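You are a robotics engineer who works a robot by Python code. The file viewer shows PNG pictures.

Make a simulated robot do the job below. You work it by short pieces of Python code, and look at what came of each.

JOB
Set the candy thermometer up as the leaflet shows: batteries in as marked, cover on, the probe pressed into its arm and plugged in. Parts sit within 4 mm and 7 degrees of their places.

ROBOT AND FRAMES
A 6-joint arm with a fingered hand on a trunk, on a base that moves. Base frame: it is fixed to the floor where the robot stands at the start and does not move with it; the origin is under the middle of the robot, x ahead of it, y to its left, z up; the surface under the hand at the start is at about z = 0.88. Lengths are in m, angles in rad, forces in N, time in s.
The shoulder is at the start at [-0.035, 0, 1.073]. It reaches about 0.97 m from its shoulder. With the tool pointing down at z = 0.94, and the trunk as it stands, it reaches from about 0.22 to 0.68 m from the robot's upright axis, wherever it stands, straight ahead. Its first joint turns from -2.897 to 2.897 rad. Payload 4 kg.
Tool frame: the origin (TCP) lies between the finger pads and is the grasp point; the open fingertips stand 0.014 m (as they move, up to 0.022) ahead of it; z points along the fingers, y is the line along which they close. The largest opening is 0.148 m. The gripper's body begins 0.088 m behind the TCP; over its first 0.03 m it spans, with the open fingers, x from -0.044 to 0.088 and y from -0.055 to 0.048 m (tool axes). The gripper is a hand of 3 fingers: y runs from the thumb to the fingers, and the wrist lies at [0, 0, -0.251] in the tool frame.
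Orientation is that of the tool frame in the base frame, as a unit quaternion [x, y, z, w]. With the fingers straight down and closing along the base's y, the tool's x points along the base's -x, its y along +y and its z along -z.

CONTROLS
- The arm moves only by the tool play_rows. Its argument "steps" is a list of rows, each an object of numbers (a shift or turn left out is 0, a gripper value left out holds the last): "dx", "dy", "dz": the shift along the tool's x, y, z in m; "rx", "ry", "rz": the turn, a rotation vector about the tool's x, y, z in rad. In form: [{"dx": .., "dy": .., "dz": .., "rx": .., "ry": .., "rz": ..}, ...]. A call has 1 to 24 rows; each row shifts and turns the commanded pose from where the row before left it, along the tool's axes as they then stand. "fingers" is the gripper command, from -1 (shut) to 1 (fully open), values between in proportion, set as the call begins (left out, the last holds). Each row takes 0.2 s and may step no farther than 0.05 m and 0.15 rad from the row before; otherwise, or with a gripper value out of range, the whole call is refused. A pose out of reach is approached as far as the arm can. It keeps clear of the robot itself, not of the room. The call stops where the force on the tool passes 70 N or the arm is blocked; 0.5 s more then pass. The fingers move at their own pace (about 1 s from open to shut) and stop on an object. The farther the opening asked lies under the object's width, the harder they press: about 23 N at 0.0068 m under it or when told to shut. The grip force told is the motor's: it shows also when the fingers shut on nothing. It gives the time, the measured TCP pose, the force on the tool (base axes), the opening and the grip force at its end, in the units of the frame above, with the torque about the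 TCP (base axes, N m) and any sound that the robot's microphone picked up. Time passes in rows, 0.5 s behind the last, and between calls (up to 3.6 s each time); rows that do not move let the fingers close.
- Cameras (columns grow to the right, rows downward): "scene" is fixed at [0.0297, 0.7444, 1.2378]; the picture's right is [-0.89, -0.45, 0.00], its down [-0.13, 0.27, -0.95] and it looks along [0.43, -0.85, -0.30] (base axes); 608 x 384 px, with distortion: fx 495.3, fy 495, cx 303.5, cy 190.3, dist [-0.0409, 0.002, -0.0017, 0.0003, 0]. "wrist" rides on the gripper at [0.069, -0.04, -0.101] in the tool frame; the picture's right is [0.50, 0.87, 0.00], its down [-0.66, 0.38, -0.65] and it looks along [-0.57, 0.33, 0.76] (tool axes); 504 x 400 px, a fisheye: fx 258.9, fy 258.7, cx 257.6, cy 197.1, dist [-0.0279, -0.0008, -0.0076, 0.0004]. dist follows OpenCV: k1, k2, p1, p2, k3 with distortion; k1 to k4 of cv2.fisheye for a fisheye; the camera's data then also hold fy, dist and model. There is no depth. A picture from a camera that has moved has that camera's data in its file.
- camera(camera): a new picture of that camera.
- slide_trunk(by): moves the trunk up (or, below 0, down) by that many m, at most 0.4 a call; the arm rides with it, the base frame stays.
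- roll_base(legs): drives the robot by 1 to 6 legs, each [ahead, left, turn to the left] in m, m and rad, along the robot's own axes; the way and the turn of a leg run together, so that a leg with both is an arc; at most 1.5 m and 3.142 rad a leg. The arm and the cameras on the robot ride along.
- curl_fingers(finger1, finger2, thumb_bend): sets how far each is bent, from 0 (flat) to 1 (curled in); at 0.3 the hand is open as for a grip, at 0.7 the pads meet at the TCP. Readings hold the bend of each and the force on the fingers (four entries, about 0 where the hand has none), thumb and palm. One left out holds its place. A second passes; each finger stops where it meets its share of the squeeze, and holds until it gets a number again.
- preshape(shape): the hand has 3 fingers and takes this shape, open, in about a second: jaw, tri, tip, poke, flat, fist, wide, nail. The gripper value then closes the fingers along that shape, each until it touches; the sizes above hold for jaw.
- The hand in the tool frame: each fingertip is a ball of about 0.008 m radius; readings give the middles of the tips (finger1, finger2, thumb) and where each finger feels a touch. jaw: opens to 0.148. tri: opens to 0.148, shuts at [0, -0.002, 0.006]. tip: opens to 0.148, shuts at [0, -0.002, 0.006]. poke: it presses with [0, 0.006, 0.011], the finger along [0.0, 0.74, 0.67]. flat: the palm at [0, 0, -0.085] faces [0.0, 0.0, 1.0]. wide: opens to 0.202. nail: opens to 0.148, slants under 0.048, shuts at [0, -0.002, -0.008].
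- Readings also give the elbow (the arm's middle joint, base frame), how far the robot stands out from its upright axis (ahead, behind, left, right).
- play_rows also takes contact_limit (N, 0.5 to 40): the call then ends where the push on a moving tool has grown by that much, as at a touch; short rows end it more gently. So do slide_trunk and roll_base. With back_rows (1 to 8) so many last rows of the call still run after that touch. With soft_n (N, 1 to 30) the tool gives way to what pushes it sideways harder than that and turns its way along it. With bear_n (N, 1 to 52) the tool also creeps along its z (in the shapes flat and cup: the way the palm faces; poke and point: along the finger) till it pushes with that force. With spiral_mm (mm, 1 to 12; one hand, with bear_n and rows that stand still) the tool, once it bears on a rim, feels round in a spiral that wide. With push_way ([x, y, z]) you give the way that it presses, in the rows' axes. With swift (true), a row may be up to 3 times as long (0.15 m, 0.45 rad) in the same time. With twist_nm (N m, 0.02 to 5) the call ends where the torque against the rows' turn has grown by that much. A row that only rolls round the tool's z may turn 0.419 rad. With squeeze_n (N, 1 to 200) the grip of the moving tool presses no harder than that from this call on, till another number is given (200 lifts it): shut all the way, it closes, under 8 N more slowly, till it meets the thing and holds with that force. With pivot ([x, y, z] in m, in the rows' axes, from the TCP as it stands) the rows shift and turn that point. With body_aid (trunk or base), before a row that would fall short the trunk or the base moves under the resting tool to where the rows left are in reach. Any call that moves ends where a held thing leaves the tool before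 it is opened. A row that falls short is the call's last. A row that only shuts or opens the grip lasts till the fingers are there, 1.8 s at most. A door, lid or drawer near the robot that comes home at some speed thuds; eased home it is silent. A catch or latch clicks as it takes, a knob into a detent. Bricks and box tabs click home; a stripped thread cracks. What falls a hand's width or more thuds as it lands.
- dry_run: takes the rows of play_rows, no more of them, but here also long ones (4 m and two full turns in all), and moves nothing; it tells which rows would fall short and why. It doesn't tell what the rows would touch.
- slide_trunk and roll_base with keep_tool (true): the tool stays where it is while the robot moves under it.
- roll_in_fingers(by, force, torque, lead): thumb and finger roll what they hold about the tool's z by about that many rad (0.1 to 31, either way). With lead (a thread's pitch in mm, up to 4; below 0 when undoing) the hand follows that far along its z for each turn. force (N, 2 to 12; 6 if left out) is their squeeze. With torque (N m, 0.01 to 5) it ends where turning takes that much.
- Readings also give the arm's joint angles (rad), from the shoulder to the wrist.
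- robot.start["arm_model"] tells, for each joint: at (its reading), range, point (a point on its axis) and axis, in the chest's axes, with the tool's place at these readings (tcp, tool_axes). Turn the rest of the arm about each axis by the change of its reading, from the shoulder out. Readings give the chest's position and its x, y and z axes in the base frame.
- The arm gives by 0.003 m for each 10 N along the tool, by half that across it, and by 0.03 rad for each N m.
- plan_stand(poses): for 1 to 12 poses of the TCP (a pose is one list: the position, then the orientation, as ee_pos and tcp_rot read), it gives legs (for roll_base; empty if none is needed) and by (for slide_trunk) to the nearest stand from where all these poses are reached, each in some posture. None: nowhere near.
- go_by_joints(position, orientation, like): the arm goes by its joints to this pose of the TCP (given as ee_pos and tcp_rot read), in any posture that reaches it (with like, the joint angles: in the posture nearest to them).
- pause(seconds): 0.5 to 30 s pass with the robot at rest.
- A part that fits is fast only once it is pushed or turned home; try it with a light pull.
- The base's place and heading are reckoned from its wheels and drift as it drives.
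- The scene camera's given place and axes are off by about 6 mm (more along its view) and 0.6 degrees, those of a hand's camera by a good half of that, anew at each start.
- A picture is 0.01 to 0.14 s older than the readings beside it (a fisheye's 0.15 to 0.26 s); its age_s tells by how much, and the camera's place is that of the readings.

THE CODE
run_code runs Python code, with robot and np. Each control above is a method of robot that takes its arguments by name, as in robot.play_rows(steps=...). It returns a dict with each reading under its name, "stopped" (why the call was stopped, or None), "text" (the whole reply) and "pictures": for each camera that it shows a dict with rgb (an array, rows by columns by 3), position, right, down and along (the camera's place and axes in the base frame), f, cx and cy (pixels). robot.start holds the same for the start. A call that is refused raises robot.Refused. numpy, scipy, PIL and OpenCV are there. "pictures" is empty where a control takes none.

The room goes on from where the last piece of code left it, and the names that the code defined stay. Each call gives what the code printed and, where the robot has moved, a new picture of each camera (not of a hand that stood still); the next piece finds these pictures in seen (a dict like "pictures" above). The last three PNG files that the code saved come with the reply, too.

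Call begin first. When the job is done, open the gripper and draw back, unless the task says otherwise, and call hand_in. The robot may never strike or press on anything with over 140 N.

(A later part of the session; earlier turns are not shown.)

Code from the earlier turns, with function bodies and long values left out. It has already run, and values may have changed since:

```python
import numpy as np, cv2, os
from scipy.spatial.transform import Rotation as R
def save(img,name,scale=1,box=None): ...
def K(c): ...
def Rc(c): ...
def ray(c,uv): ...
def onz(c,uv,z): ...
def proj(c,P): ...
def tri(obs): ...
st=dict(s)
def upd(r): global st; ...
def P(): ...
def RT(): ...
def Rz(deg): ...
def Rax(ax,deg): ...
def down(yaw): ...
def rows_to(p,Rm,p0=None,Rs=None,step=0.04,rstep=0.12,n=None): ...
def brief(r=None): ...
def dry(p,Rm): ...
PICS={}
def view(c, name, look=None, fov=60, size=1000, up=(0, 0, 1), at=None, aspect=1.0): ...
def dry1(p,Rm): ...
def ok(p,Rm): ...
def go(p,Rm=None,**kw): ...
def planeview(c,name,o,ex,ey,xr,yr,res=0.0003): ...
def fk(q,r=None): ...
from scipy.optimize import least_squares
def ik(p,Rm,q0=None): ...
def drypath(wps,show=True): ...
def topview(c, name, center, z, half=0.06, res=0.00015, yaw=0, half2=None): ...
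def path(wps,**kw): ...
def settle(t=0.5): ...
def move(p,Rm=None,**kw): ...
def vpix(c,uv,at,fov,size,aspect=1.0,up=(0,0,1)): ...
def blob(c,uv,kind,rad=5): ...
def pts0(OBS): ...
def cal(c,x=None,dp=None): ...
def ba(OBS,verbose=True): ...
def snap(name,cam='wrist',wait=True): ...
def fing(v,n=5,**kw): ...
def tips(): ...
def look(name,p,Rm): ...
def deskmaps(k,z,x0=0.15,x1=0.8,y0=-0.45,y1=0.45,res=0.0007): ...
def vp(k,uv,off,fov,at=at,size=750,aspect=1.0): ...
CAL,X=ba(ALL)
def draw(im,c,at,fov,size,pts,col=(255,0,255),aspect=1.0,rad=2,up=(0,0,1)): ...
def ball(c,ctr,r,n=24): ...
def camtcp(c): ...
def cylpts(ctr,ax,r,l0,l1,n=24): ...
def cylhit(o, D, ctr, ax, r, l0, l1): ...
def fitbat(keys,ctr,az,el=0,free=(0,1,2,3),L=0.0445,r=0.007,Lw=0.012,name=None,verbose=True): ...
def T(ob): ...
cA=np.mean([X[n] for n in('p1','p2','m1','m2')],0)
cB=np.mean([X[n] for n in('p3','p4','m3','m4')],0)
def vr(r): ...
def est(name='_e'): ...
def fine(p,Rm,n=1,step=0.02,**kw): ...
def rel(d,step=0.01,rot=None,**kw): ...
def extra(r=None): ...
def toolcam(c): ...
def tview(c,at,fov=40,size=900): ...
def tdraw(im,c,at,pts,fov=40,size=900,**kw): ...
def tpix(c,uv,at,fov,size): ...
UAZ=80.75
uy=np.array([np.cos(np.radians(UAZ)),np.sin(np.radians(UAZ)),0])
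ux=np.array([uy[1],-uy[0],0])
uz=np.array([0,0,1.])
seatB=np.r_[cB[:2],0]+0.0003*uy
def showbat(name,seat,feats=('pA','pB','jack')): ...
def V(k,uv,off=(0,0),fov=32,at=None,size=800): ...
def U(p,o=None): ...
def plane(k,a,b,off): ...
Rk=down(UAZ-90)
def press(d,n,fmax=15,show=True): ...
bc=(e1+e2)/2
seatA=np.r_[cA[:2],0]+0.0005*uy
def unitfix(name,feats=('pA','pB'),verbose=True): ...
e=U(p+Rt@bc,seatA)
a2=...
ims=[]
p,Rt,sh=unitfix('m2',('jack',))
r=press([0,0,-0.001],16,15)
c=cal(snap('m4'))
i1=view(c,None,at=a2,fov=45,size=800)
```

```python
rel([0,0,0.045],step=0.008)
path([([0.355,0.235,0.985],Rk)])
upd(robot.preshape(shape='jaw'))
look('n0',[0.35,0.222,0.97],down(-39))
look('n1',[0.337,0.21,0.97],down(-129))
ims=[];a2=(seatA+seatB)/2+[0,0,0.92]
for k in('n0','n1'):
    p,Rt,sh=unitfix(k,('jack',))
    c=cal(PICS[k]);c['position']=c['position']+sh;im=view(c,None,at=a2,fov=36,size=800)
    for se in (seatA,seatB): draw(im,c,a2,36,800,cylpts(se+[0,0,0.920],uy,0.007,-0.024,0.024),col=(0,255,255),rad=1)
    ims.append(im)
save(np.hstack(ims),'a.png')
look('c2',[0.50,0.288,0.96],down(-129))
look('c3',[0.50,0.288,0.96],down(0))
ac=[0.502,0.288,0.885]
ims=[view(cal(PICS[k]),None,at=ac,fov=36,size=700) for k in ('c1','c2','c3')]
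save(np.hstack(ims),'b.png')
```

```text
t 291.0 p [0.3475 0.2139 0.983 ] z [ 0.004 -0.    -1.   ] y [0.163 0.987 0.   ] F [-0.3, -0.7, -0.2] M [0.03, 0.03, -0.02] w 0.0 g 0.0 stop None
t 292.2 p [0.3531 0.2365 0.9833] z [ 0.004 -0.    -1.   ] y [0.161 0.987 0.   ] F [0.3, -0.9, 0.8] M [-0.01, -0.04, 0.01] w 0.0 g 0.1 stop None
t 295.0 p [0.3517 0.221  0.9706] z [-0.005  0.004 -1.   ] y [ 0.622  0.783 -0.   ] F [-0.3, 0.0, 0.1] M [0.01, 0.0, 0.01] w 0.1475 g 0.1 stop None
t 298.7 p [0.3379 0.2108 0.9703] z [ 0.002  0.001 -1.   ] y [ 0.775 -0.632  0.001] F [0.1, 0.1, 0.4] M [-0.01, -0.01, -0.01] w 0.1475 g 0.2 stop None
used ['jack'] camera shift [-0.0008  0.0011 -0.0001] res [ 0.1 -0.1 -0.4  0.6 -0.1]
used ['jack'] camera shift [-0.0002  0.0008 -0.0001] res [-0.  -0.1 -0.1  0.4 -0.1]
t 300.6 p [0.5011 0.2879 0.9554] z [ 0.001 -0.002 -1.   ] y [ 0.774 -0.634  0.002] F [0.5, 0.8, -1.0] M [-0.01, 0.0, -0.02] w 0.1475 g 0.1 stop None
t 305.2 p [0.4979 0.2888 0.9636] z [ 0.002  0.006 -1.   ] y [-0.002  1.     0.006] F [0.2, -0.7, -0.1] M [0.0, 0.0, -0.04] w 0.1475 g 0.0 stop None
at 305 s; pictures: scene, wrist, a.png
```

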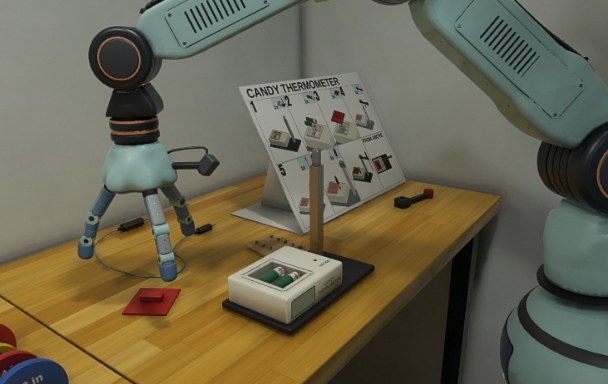

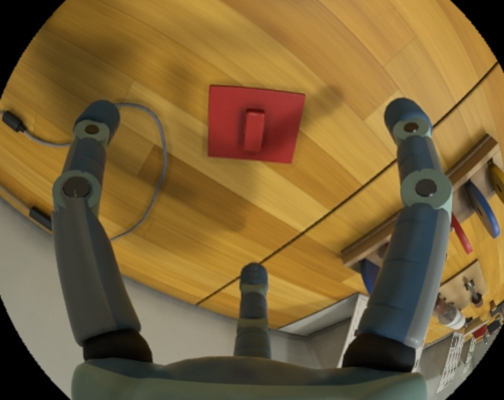

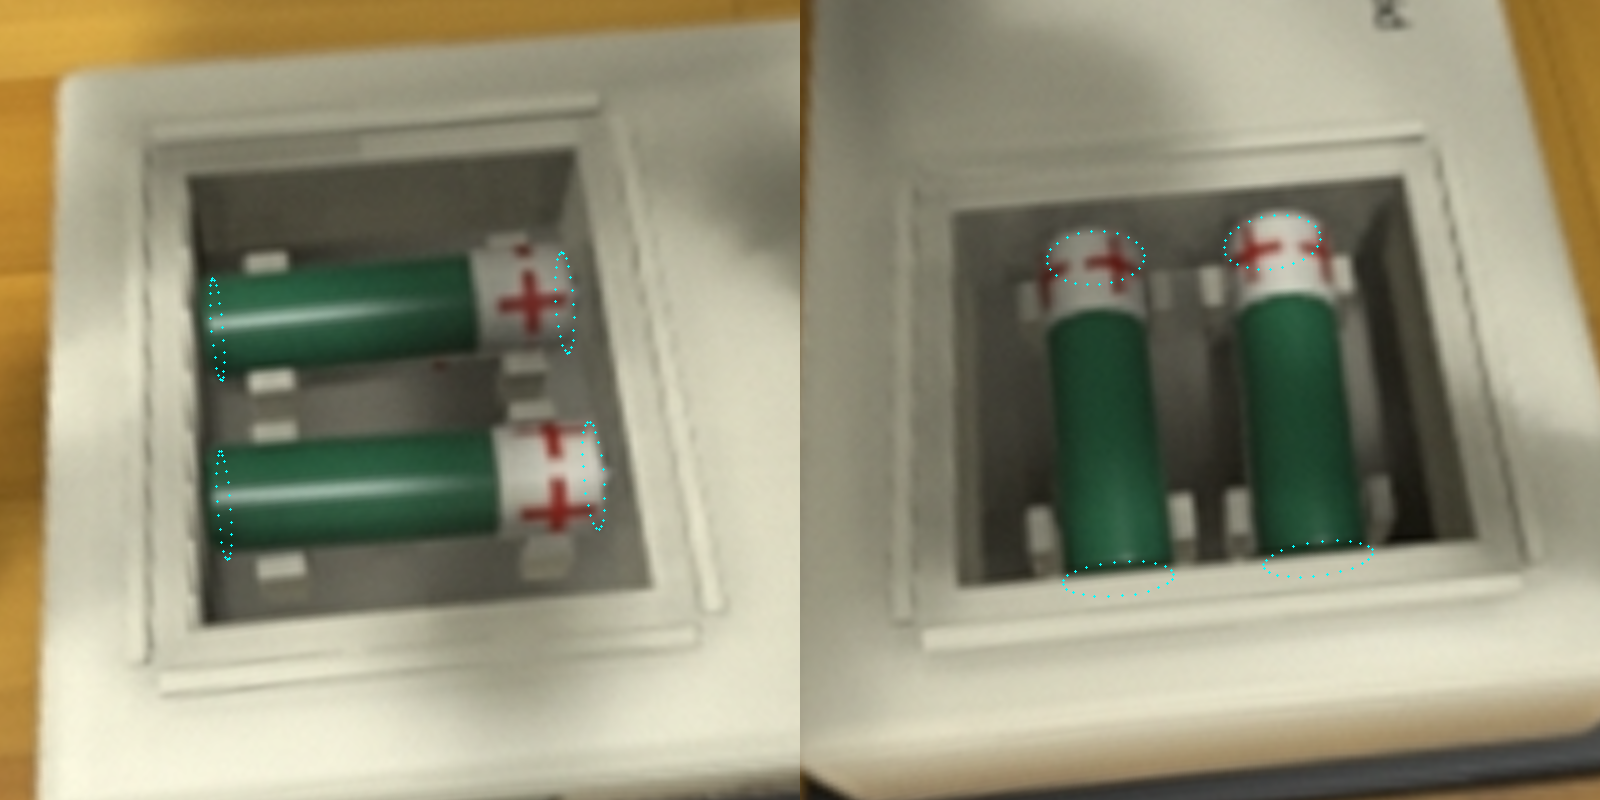

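View /workdir/runs/start0/b.png

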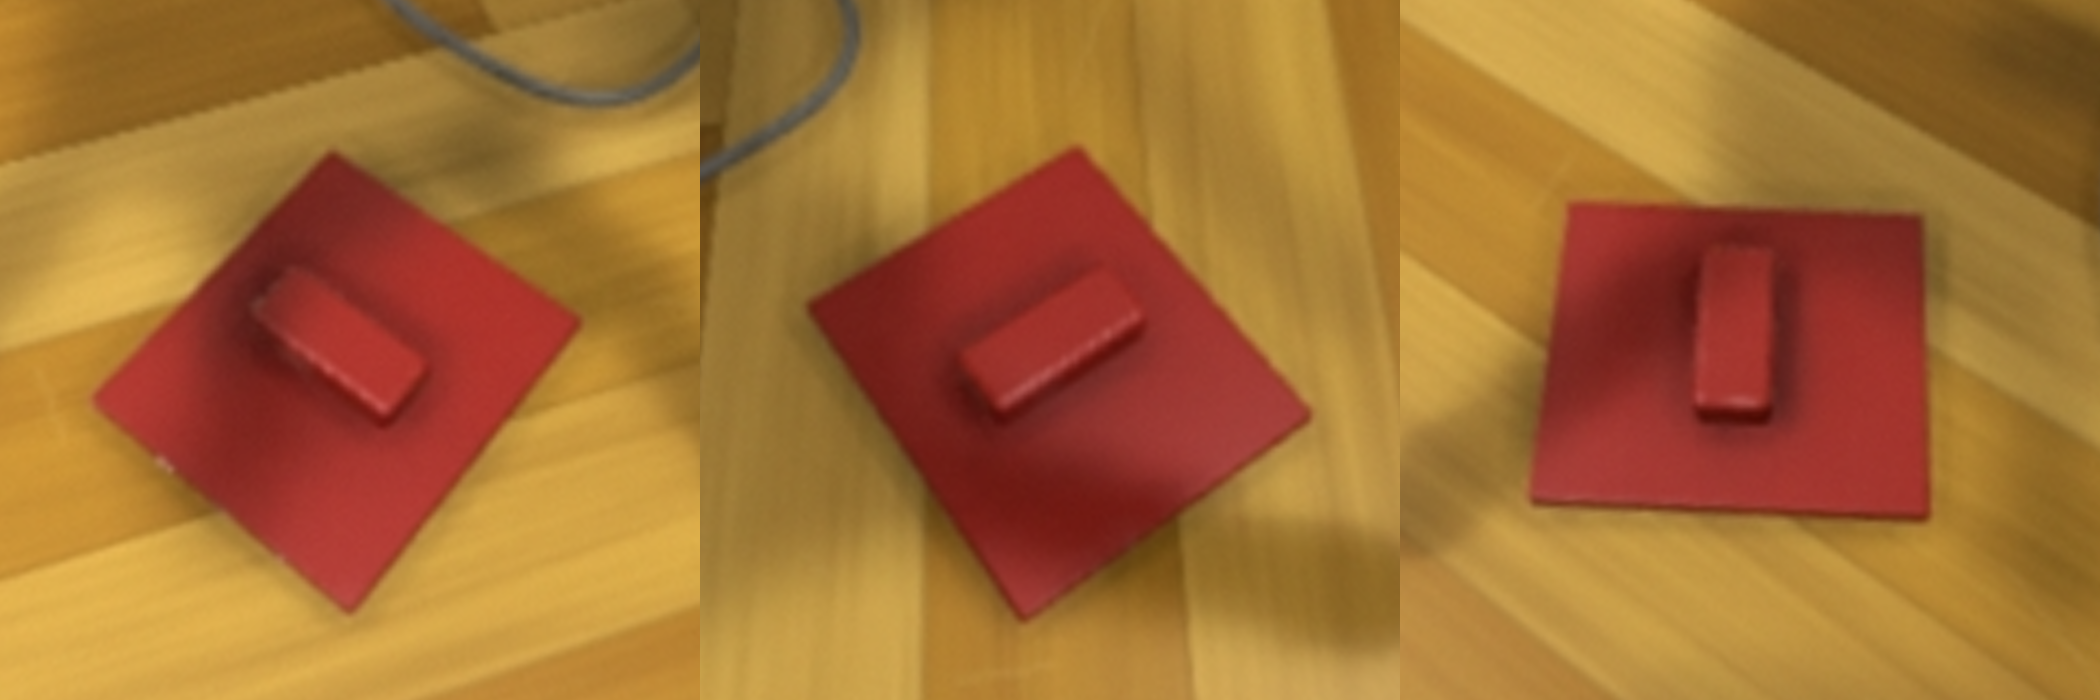

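```python
D={'c1':((0,0),[(95,398),(332,151),(582,321),(351,610),(252,305),(293,267),(427,365),(386,412)]),
'c2':((700,0),[(1024,620),(808,305),(1077,147),(1311,413),(1000,408),(962,352),(1102,268),(1142,315)]),
'c3':((1400,0),[(1570,204),(1923,215),(1929,517),(1532,499),(1704,246),(1772,248),(1770,408),(1697,405)])}
CV=[]
for i in range(8):
    p_,e=T([V(k,L[i],off,36,ac,700) for k,(off,L) in D.items()]);CV.append(p_);print(p_,e)
CV=np.array(CV)
for q in (CV[:4],CV[4:]):
    d1=(q[0]-q[3]+q[1]-q[2])/2;d2=(q[0]-q[1]+q[3]-q[2])/2
    print('ctr',q.mean(0),'len',np.linalg.norm(d1),'az',np.degrees(np.arctan2(d1[1],d1[0])),'wid',np.linalg.norm(d2),'az',np.degrees(np.arctan2(d2[1],d2[0]))-90)
UC=(cA+cB)/2;UC[2]=0
ims=[]
for k in ('n0','n1'):
    p,Rt,sh=unitfix(k,('jack',),False);c=cal(PICS[k]);c['position']=c['position']+sh
    im=planeview(c,None,UC+[0,0,0.9308],ux,uy,(-0.045,0.045),(-0.04,0.04),0.0001)
    for t in range(-40,41,10):
        cv2.line(im,(450+t*10,0),(450+t*10,15),(255,0,255),1);cv2.line(im,(0,400+t*10),(15,400+t*10),(255,0,255),1)
    ims.append(im)
save(np.hstack(ims),'a.png')
```

```text
[0.515  0.3334 0.8845] [array([0.1, 0. ]), array([-0.4, -0.2]), array([-0.4,  0.1])]
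[0.5428 0.2709 0.8849] [array([-0.2,  0.4]), array([-0.2, -0.3]), array([ 0.1, -0.1])]
[0.4879 0.2465 0.8845] [array([0.1, 0.3]), array([-0.6, -0.4]), array([-0.5,  0.1])]
[0.4602 0.3089 0.8847] [array([-0.5,  0.7]), array([-0.5, -0.6]), array([0., 0.])]
[0.5127 0.3019 0.8964] [array([ 0. , -0.6]), array([-0.4, -0. ]), array([-0.8,  0.6])]
[0.5171 0.2913 0.8961] [array([-0.5,  0.7]), array([-0.4, -0.7]), array([0.1, 0. ])]
[0.4905 0.2784 0.8928] [array([-0.3,  0.6]), array([-0.4, -0.6]), array([-0.,  0.])]
[0.4857 0.2893 0.8937] [array([-0.2,  0.3]), array([-1. , -0.7]), array([-0.8,  0.3])]
ctr [0.5014 0.2899 0.8847] len 0.060013727304632426 az 24.017717400054703 wid 0.06832002874863155 az 23.953765207591232
ctr [0.5015 0.2902 0.8947] len 0.02981887285239451 az 25.35036839482525 wid 0.011736280788717825 az 23.37420668220919
at 305 s; pictures: a.png
```

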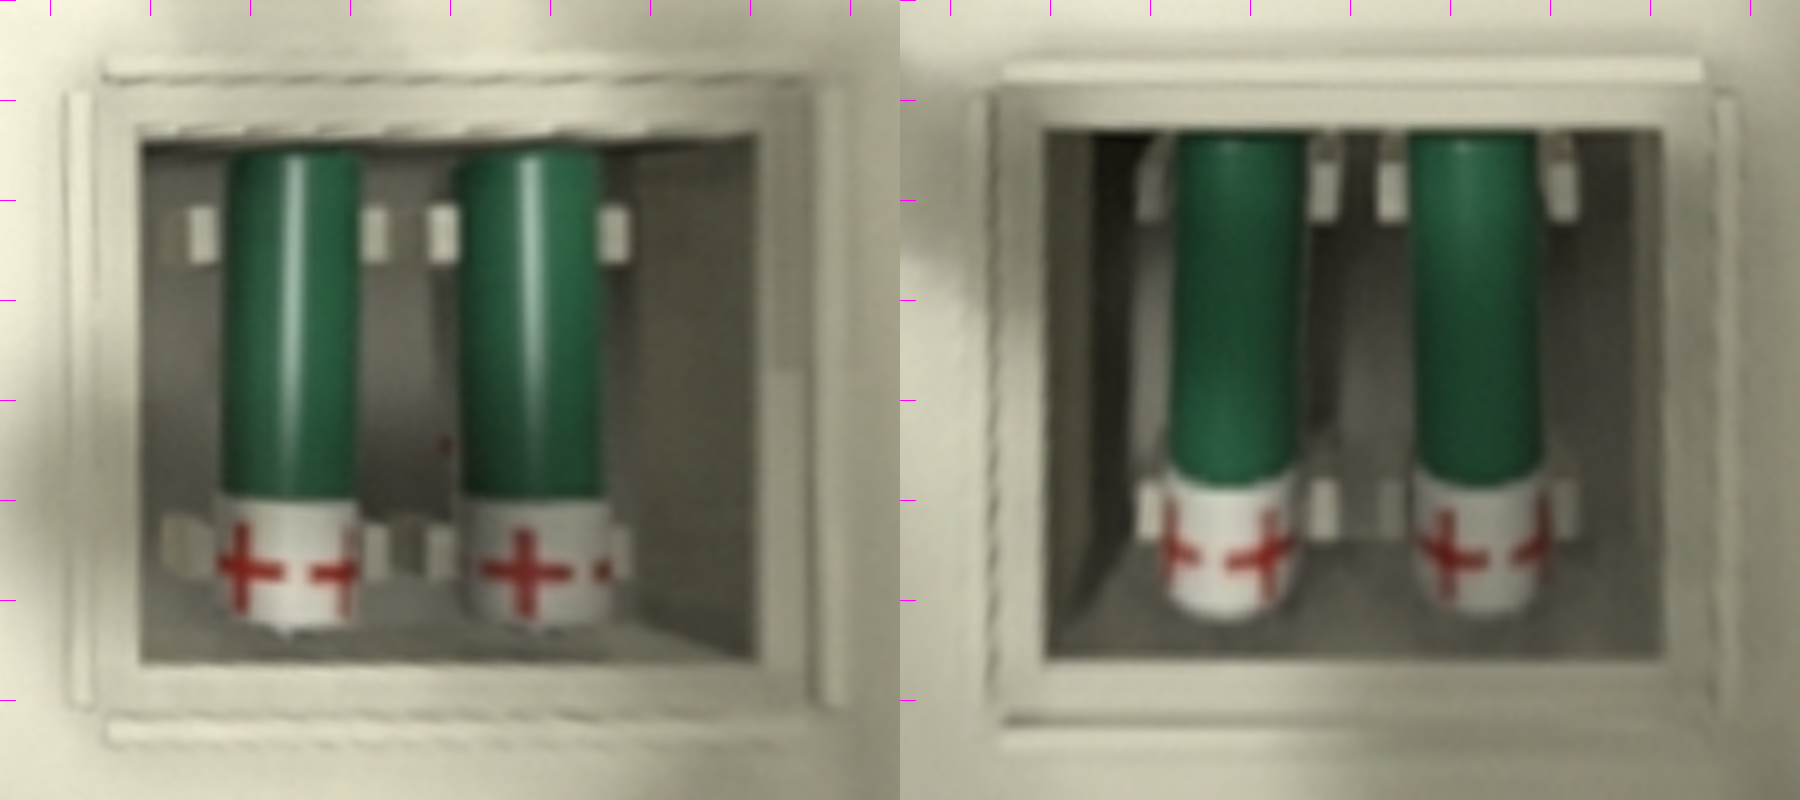

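```python
Rg=down(24-180)
cc=CV[:4].mean(0)
fing(vr(0.027))
pg=cc+Rg@np.array([0,0.006,0]);pg[2]=0.899
path([(pg+[0,0,0.06],down(-80)),(pg+[0,0,0.04],Rg)])
fine(pg+[0,0,0.022],Rg)
c=cal(snap('cv1'))
im=view(c,None,at=cc,fov=50,size=900);draw(im,c,cc,50,900,CV,rad=3);save(im,'a.png')
```

```text
t 314.9 p [0.5052 0.2836 0.9394] z [ 0.  0. -1.] y [ 0.401 -0.916  0.   ] F [-0.4, 0.2, -0.1] M [0.0, -0.01, 0.01] w 0.0382 g 0.2 stop None
est [0.5035 0.2839 0.9194] err [-0.0004 -0.0006 -0.0016] rot err deg [ 0.1  -0.03  0.14] F [0.0, -0.2, 0.2]
at 316 s; pictures: scene, wrist, a.png
```

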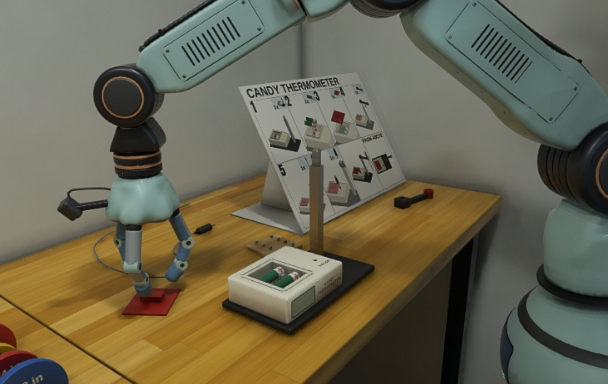

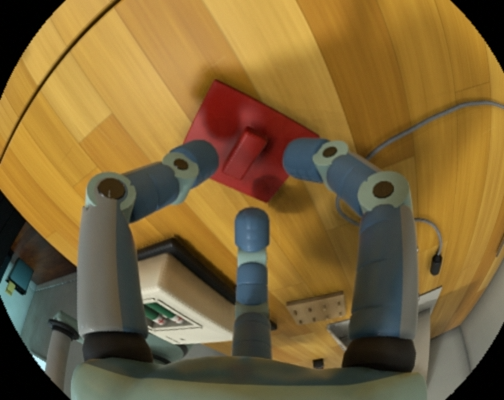

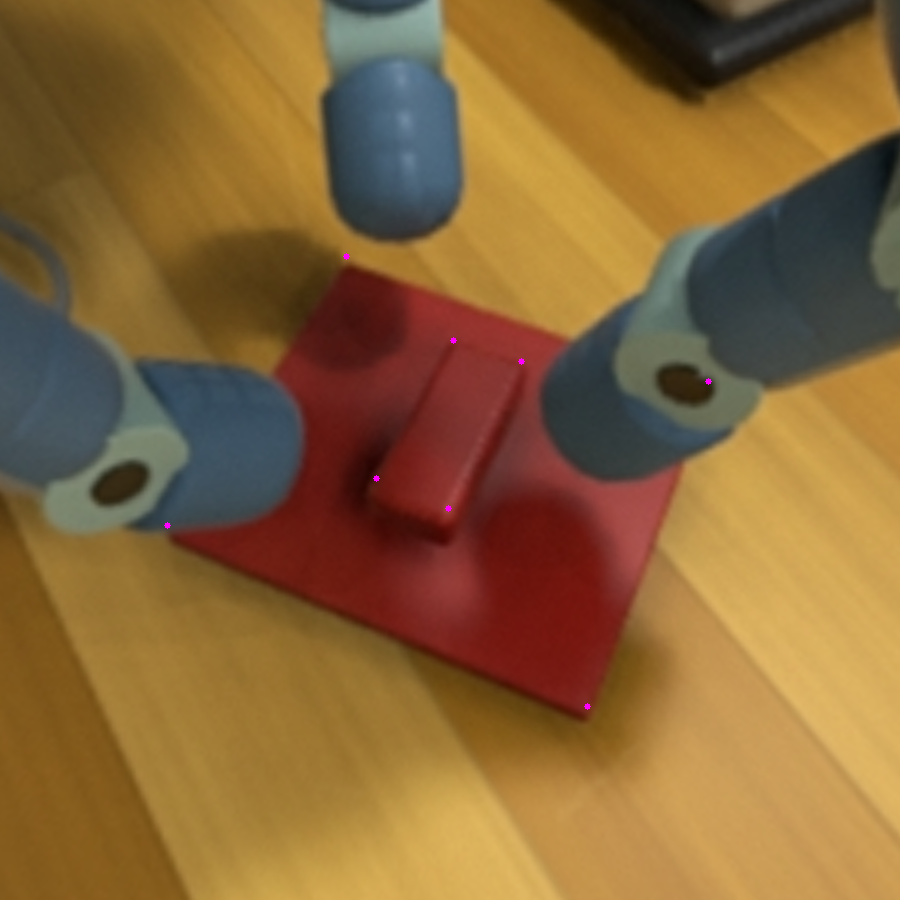

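```python
r=rel([0,0,-0.025],step=0.002,contact_limit=2.0);extra(r)
print(est()[0])
r=fing(-1,n=8,squeeze_n=8);brief();extra(r)
print(est()[0]);snap('cv2')
r=rel([0,0,0.016],step=0.002);extra(r)
snap('cv3');at=[0,-0.006,0.012]
save(np.hstack([tview(PICS[k],at,56,900) for k in('cv2','cv3')]),'a.png')
```

```text
t 319.5 p [0.502  0.2822 0.8996] z [ 0.001  0.004 -1.   ] y [ 0.409 -0.913 -0.003] F [0.0, 0.2, 0.6] M [0.05, -0.04, 0.02] w 0.0385 g 0.1 stop stopped in row 13: the force on the tool changed by as much as was asked; the commanded pose now lies on the row's line, as far along as the tool got
    finger forces: [0.2, 0.1, 0.0, 0.0, 0.2, 0.0]
    fingertips: [[0.023, 0.0149, 0.0062], [-0.0235, 0.0146, 0.0058], [0.0002, -0.0274, 0.0057]]
    stopped in row 13: the force on the tool changed by as much as was asked; the commanded pose now lies on the row's line, as far along as the tool got
[0.5027 0.2834 0.8996]
t 321.6 p [0.502  0.2822 0.8999] z [-0.     0.002 -1.   ] y [ 0.411 -0.912 -0.002] F [0.0, 0.2, 0.9] M [0.06, 0.03, -0.02] w 0.0163 g 7.7 stop None
    mean force: [0.13, 0.21, 1.21]
    finger forces: [5.6, 3.6, 0.0, 0.0, 10.2, 0.0]
    fingertips: [[0.0086, 0.0078, 0.0055], [-0.0089, 0.0077, 0.0048], [0.0008, -0.0172, 0.0054]]
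    touch: [[0.0089, 0.0022, 0.0052], [-0.0105, 0.002, 0.0042], [-0.0005, -0.0131, 0.0068]]
[0.5026 0.2835 0.8998]
t 324.4 p [0.5032 0.2834 0.9174] z [ 0.001  0.004 -1.   ] y [ 0.409 -0.913 -0.003] F [-0.8, -0.5, -0.1] M [0.01, 0.04, -0.01] w 0.0155 g 8.6 stop None
    finger forces: [4.9, 3.7, 0.0, 0.1, 8.5, 0.1]
    fingertips: [[0.0072, 0.0087, 0.0042], [-0.0085, 0.0068, 0.0024], [0.0003, -0.0182, 0.0064]]
    touch: [[0.0068, 0.0022, 0.0061], [-0.0088, 0.0021, 0.0054], [0.0, -0.0117, 0.0057]]
at 325 s; pictures: scene, wrist, a.png
```

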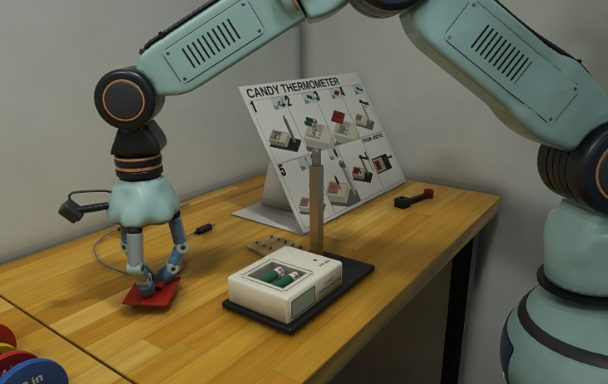

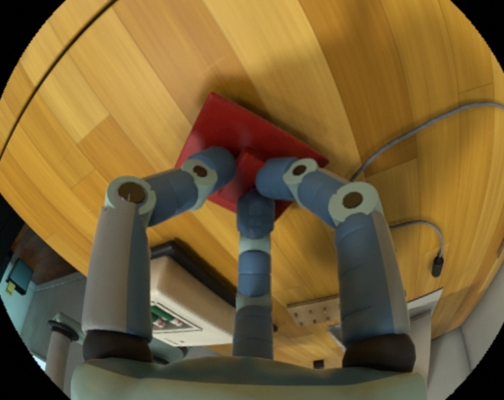

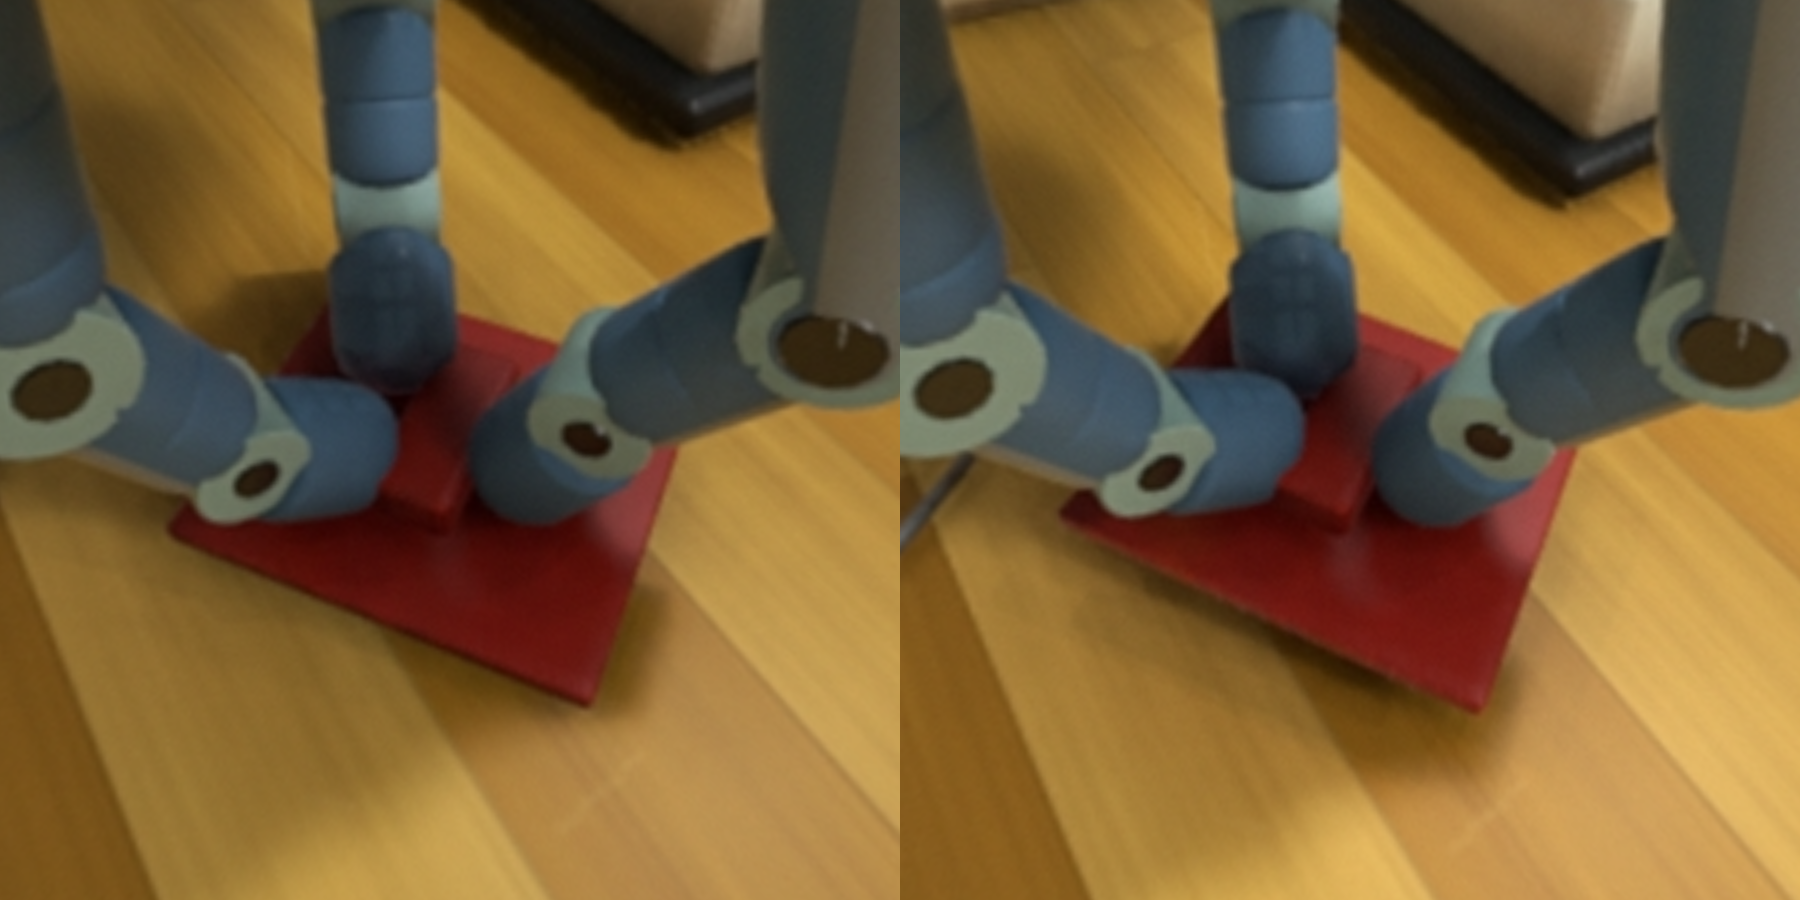

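```python
settle(2);extra();snap('cv4')
print(np.abs(PICS['cv4']['rgb'][90:200,170:330].astype(float)-PICS['cv3']['rgb'][90:200,170:330]).mean())
CL,CW=0.0604,0.0686
def fitcover(k,corn,edges,fov=56,size=900,prior=None):
    c=PICS[k];tc=toolcam(c)
    rc=[ray(tc,tpix(c,uv,at,fov,size)) for s_,uv in corn];re=[ray(tc,tpix(c,uv,at,fov,size)) for s_,uv in edges]
    o=tc['position']
    def f(x):
        Rm=R.from_rotvec(x[3:]).as_matrix();oo=Rm.T@(o-x[:3]);res=[]
        for (s_,uv),d in zip(corn,rc):
            d=Rm.T@d;q=oo-d*oo[2]/d[2];res+=[q[0]-s_[0]*CL/2,q[1]-s_[1]*CW/2]
        for (s_,uv),d in zip(edges,re):
            d=Rm.T@d;q=oo-d*oo[2]/d[2];res+=[q[0]-s_[0]*CL/2 if s_[0] else q[1]-s_[1]*CW/2]
        return np.r_[np.array(res)/0.0003,(x[2]-0.0145)/0.0008,(x[1]+0.005)/0.0008,x[3]/0.1,x[4]/0.03]
    r=least_squares(f,np.r_[0,-0.005,0.015,0,0,0],x_scale=[.001]*3+[.02]*3)
    print(k,r.x[:3],np.degrees(r.x[3:]).round(1),r.fun.round(1));return r.x[:3],R.from_rotvec(r.x[3:]).as_matrix()
fitcover('cv2',[((1,1),(168,528)),((1,-1),(591,700))],[((0,-1),(676,460)),((-1,0),(458,316)),((-1,0),(557,345)),((0,1),(277,374)),((0,1),(329,311))])
cp,cR=fitcover('cv3',[((1,1),(159,513)),((1,-1),(581,706))],[((0,-1),(678,455)),((-1,0),(460,318)),((-1,0),(562,349)),((0,1),(277,362)),((0,1),(329,298))])
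def rect(p,Rm,a,b,n=20):
    t=np.linspace(-1,1,n);L=[(a*i,b*s_,0) for i in t for s_ in(-1,1)]+[(a*s_,b*i,0) for i in t for s_ in(-1,1)];return p+np.array(L)@Rm.T
im=tview(PICS['cv4'],at,46,1100);tdraw(im,PICS['cv4'],at,rect(cp,cR,CL/2,CW/2),46,1100,col=(0,255,255));save(im,'a.png')
c=snap('sg','scene');save(c['rgb'],'b.png',10,(110,255,200,325))
```

```text
mean force: [-0.04, -0.01, -0.19]
    finger forces: [5.6, 3.5, 0.0, 0.0, 8.6, 0.0]
    fingertips: [[0.0067, 0.0066, 0.0039], [-0.0077, 0.0071, 0.0025], [0.0003, -0.0182, 0.0064]]
    touch: [[0.0072, 0.0016, 0.0048], [-0.0076, 0.0019, 0.0048], [-0.0004, -0.0114, 0.006]]
5.939924242424242
cv2 [-0.0008 -0.0053  0.0146] [ 1.   1.2 -0.1] [-0.2 -0.8 -0.2  0.3 -0.7  0.5 -0.2  2.  -0.9  0.1 -0.4  0.2  0.7]
cv3 [-0.0004 -0.0049  0.0139] [-1.9  2.3  0.9] [-1.1 -0.5  0.2  0.3 -1.5  2.6 -1.7  1.   0.7 -0.8  0.1 -0.3  1.4]
at 328 s; pictures: scene, wrist, a.png, b.png
```

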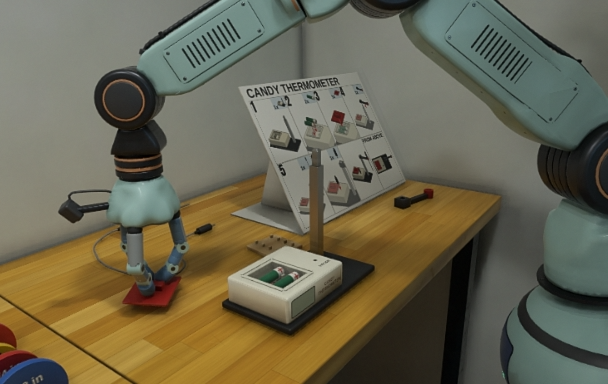

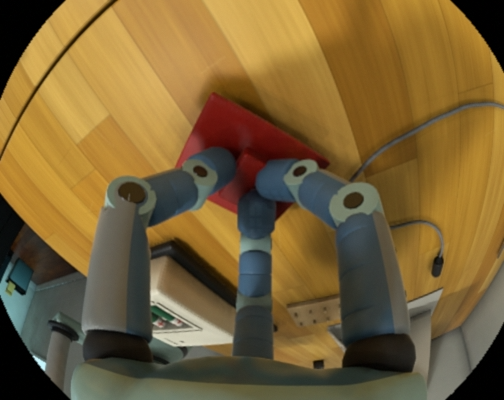

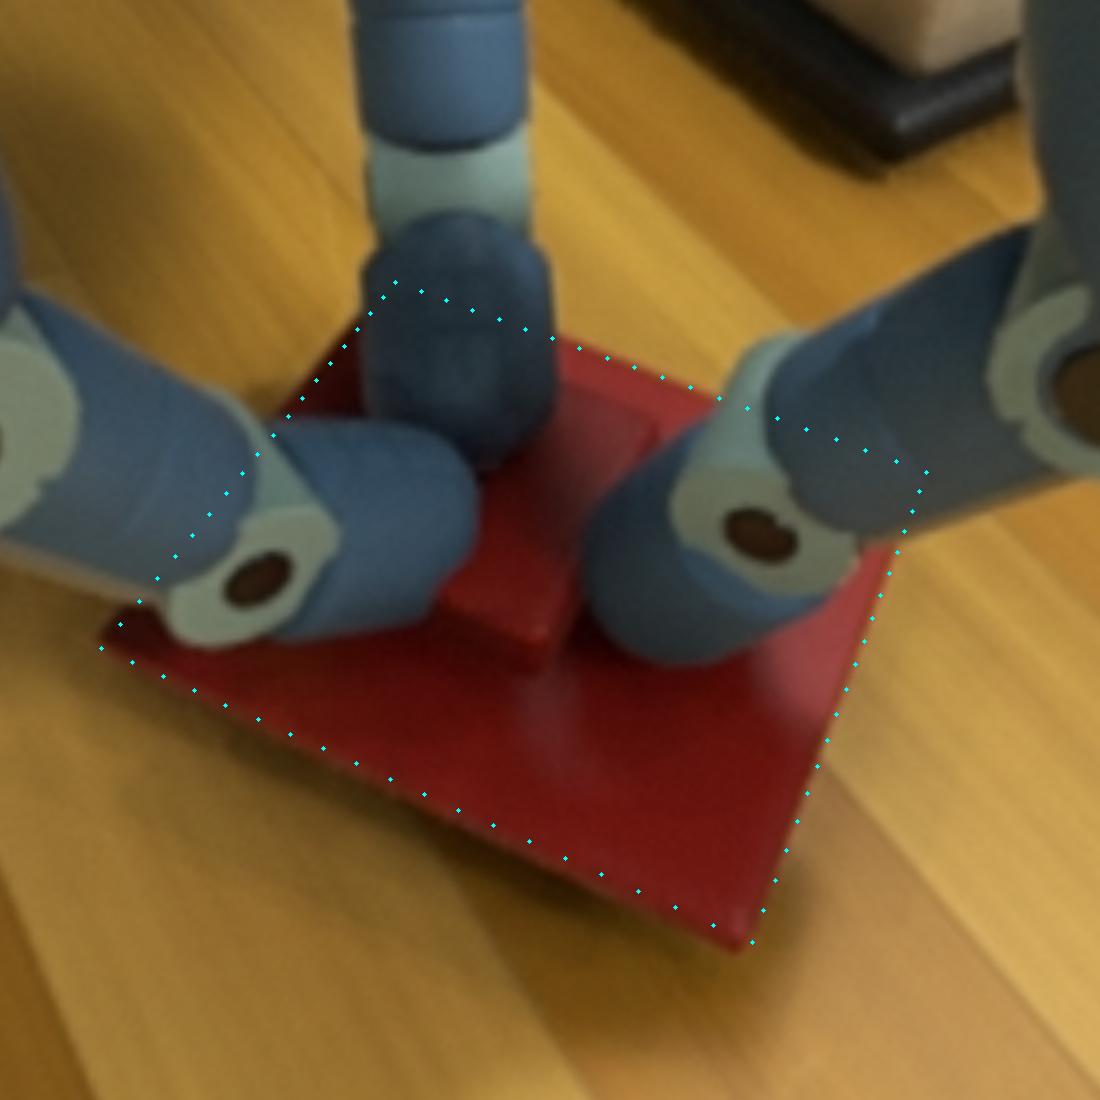

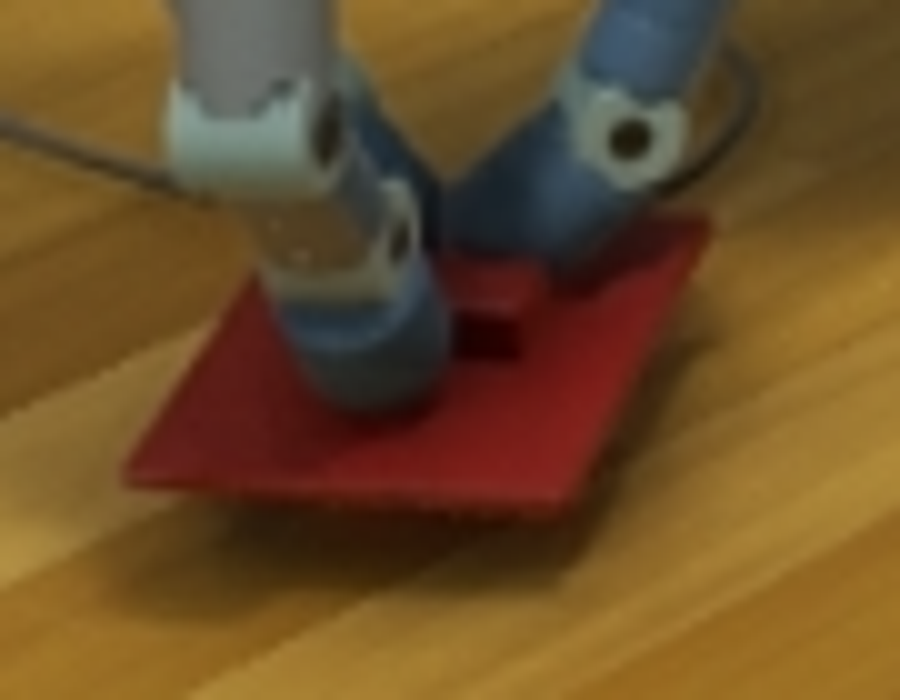

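```python
cR=R.from_rotvec(np.radians([-4,1.5,0.6])).as_matrix();cp=np.array([-0.0005,-0.005,0.0139])
CC=UC+0.0002*ux+0.0005*uy
Rp=down(UAZ-180)@cR.T
path([(P()+[0,0,0.06],RT()),([0.42,0.24,0.985],down(UAZ-180)),(CC+[0,0,0.965]-Rp@cp,Rp)],step=0.025)
extra()
fine(CC+[0,0,0.945]-Rp@cp,Rp)
def showcover(name):
    snap(name);p,Rt,sh=unitfix(name,('jack',));print('cover ctr',U(p+Rt@cp,CC),'rot',np.degrees(R.from_matrix(Rt@cR@down(UAZ-180).T).as_rotvec()).round(1))
    c=cal(PICS[name]);c['position']=c['position']+sh;a=CC+[0,0,0.935]
    im=view(c,None,at=a,fov=60,size=1200);Ru=np.array([ux,uy,uz]).T
    draw(im,c,a,60,1200,rect(CC+[0,0,0.9308],Ru,0.0358,0.0318));draw(im,c,a,60,1200,[X['jack']]);draw(im,c,a,60,1200,rect(p+Rt@cp,Rt@cR,CL/2,CW/2),col=(0,255,255));save(im,'a.png')
    return U(p+Rt@cp,CC)
e=showcover('cv5')
c=snap('sg','scene');save(c['rgb'],'b.png',8,(220,235,345,320))
```

```text
t 333.9 p [0.3405 0.2216 0.9788] z [-0.076 -0.013 -0.997] y [ 0.986 -0.15  -0.073] F [-0.3, 0.4, 0.6] M [0.01, -0.01, 0.02] w 0.0161 g 8.2 stop None
    mean force: [0.01, -0.21, -0.08]
    finger forces: [5.5, 3.6, 0.1, 0.0, 8.7, 0.1]
    fingertips: [[0.0067, 0.0066, 0.0039], [-0.0077, 0.0071, 0.0025], [0.0003, -0.0182, 0.0064]]
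    touch: [[0.0074, 0.0015, 0.005], [-0.0079, 0.002, 0.0047], [-0.0006, -0.0123, 0.006]]
est [0.3448 0.2219 0.9592] err [ 0.0022 -0.      0.0007] rot err deg [-0.14 -0.16  0.03] F [0.0, -0.3, 0.0]
used ['jack'] camera shift [-0.0002  0.0016 -0.0002] res [ 0.  -0.2 -0.1  0.8 -0.3]
cover ctr [0.0022 0.0017 0.9452] rot [-0.1 -0.1  0.1]
at 336 s; pictures: scene, wrist, a.png, b.png
```

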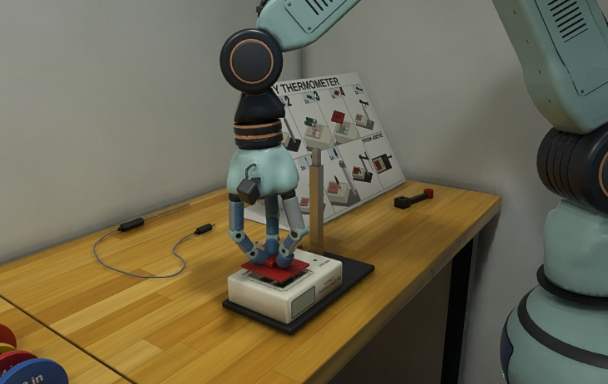

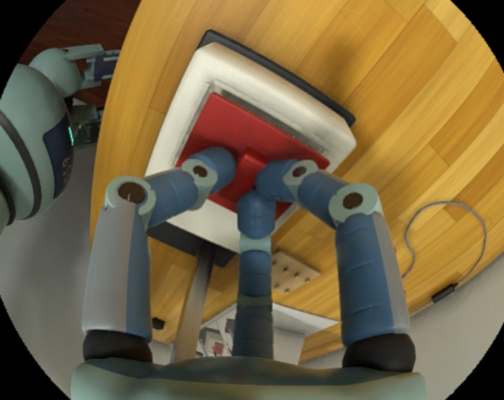

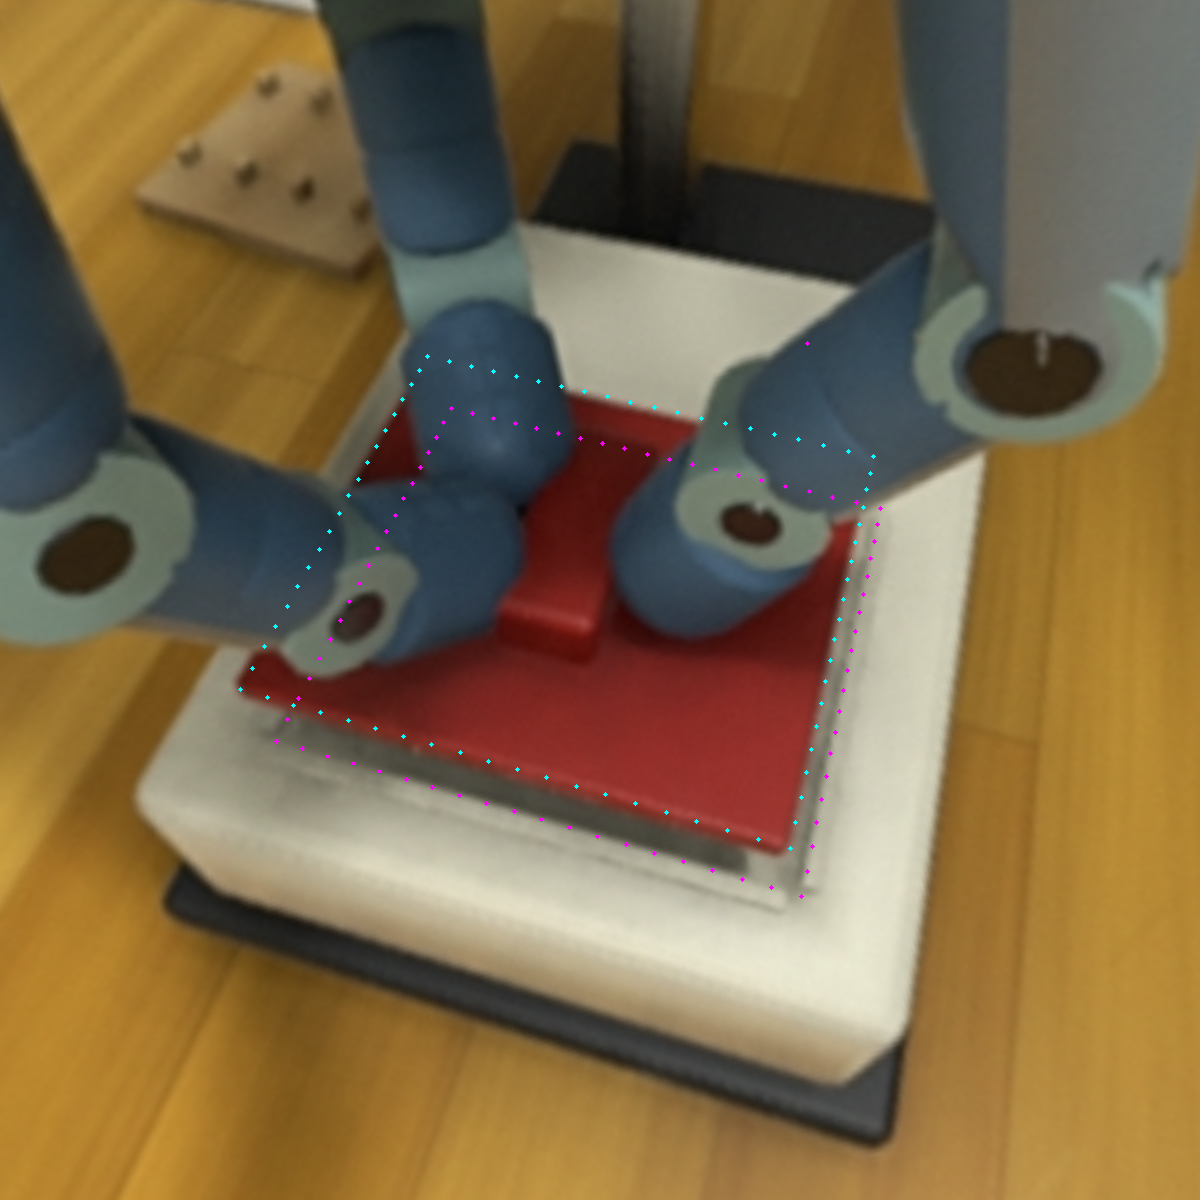

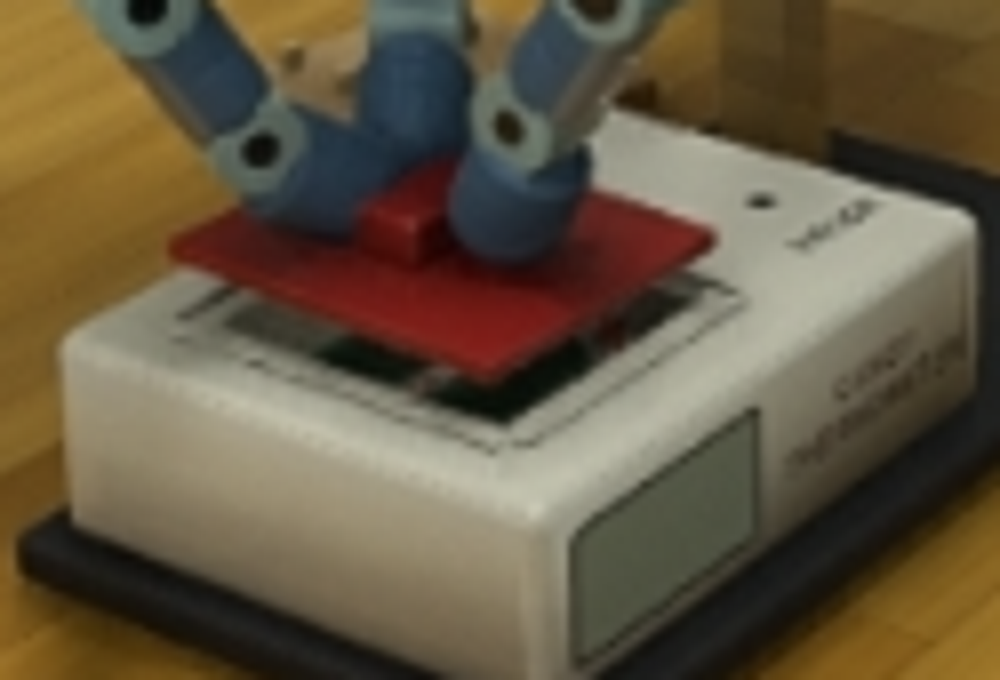

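```python
rel(-0.0024*ux-0.0015*uy+[0,0,-0.006],step=0.003)
snap('cv6')
def rectview(name,z=0.9308,sh=np.zeros(3)):
    c=cal(PICS[name]);c['position']=c['position']+sh
    return planeview(c,None,CC+[0,0,z],ux,uy,(-0.06,0.06),(-0.05,0.06),0.00014)
p,Rt=camtcp(PICS['cv6']);print(U(p+Rt@cp,CC))
p1,Rt1,sh1=unitfix('n1',('jack',),False)
ims=[rectview('n1',sh=sh1),rectview('cv6')]
for im in ims:
    for x_ in (-0.0358,0.0358): cv2.line(im,(int((x_+0.06)/0.00014),0),(int((x_+0.06)/0.00014),800),(255,0,255),1)
    for y_ in (-0.0318,0.0318): cv2.line(im,(0,int((0.06-y_)/0.00014)),(900,int((0.06-y_)/0.00014)),(255,0,255),1)
save(np.hstack(ims),'a.png')
c=snap('sg','scene');save(c['rgb'],'b.png',8,(220,235,345,320))
```

```text
t 337.0 p [0.3397 0.2194 0.9513] z [-0.068 -0.016 -0.998] y [ 0.986 -0.154 -0.065] F [-0.4, -0.5, -0.7] M [-0.02, 0.0, -0.02] w 0.0161 g 8.4 stop None
[-0.0021 -0.0006  0.9376]
at 338 s; pictures: scene, wrist, a.png, b.png
```

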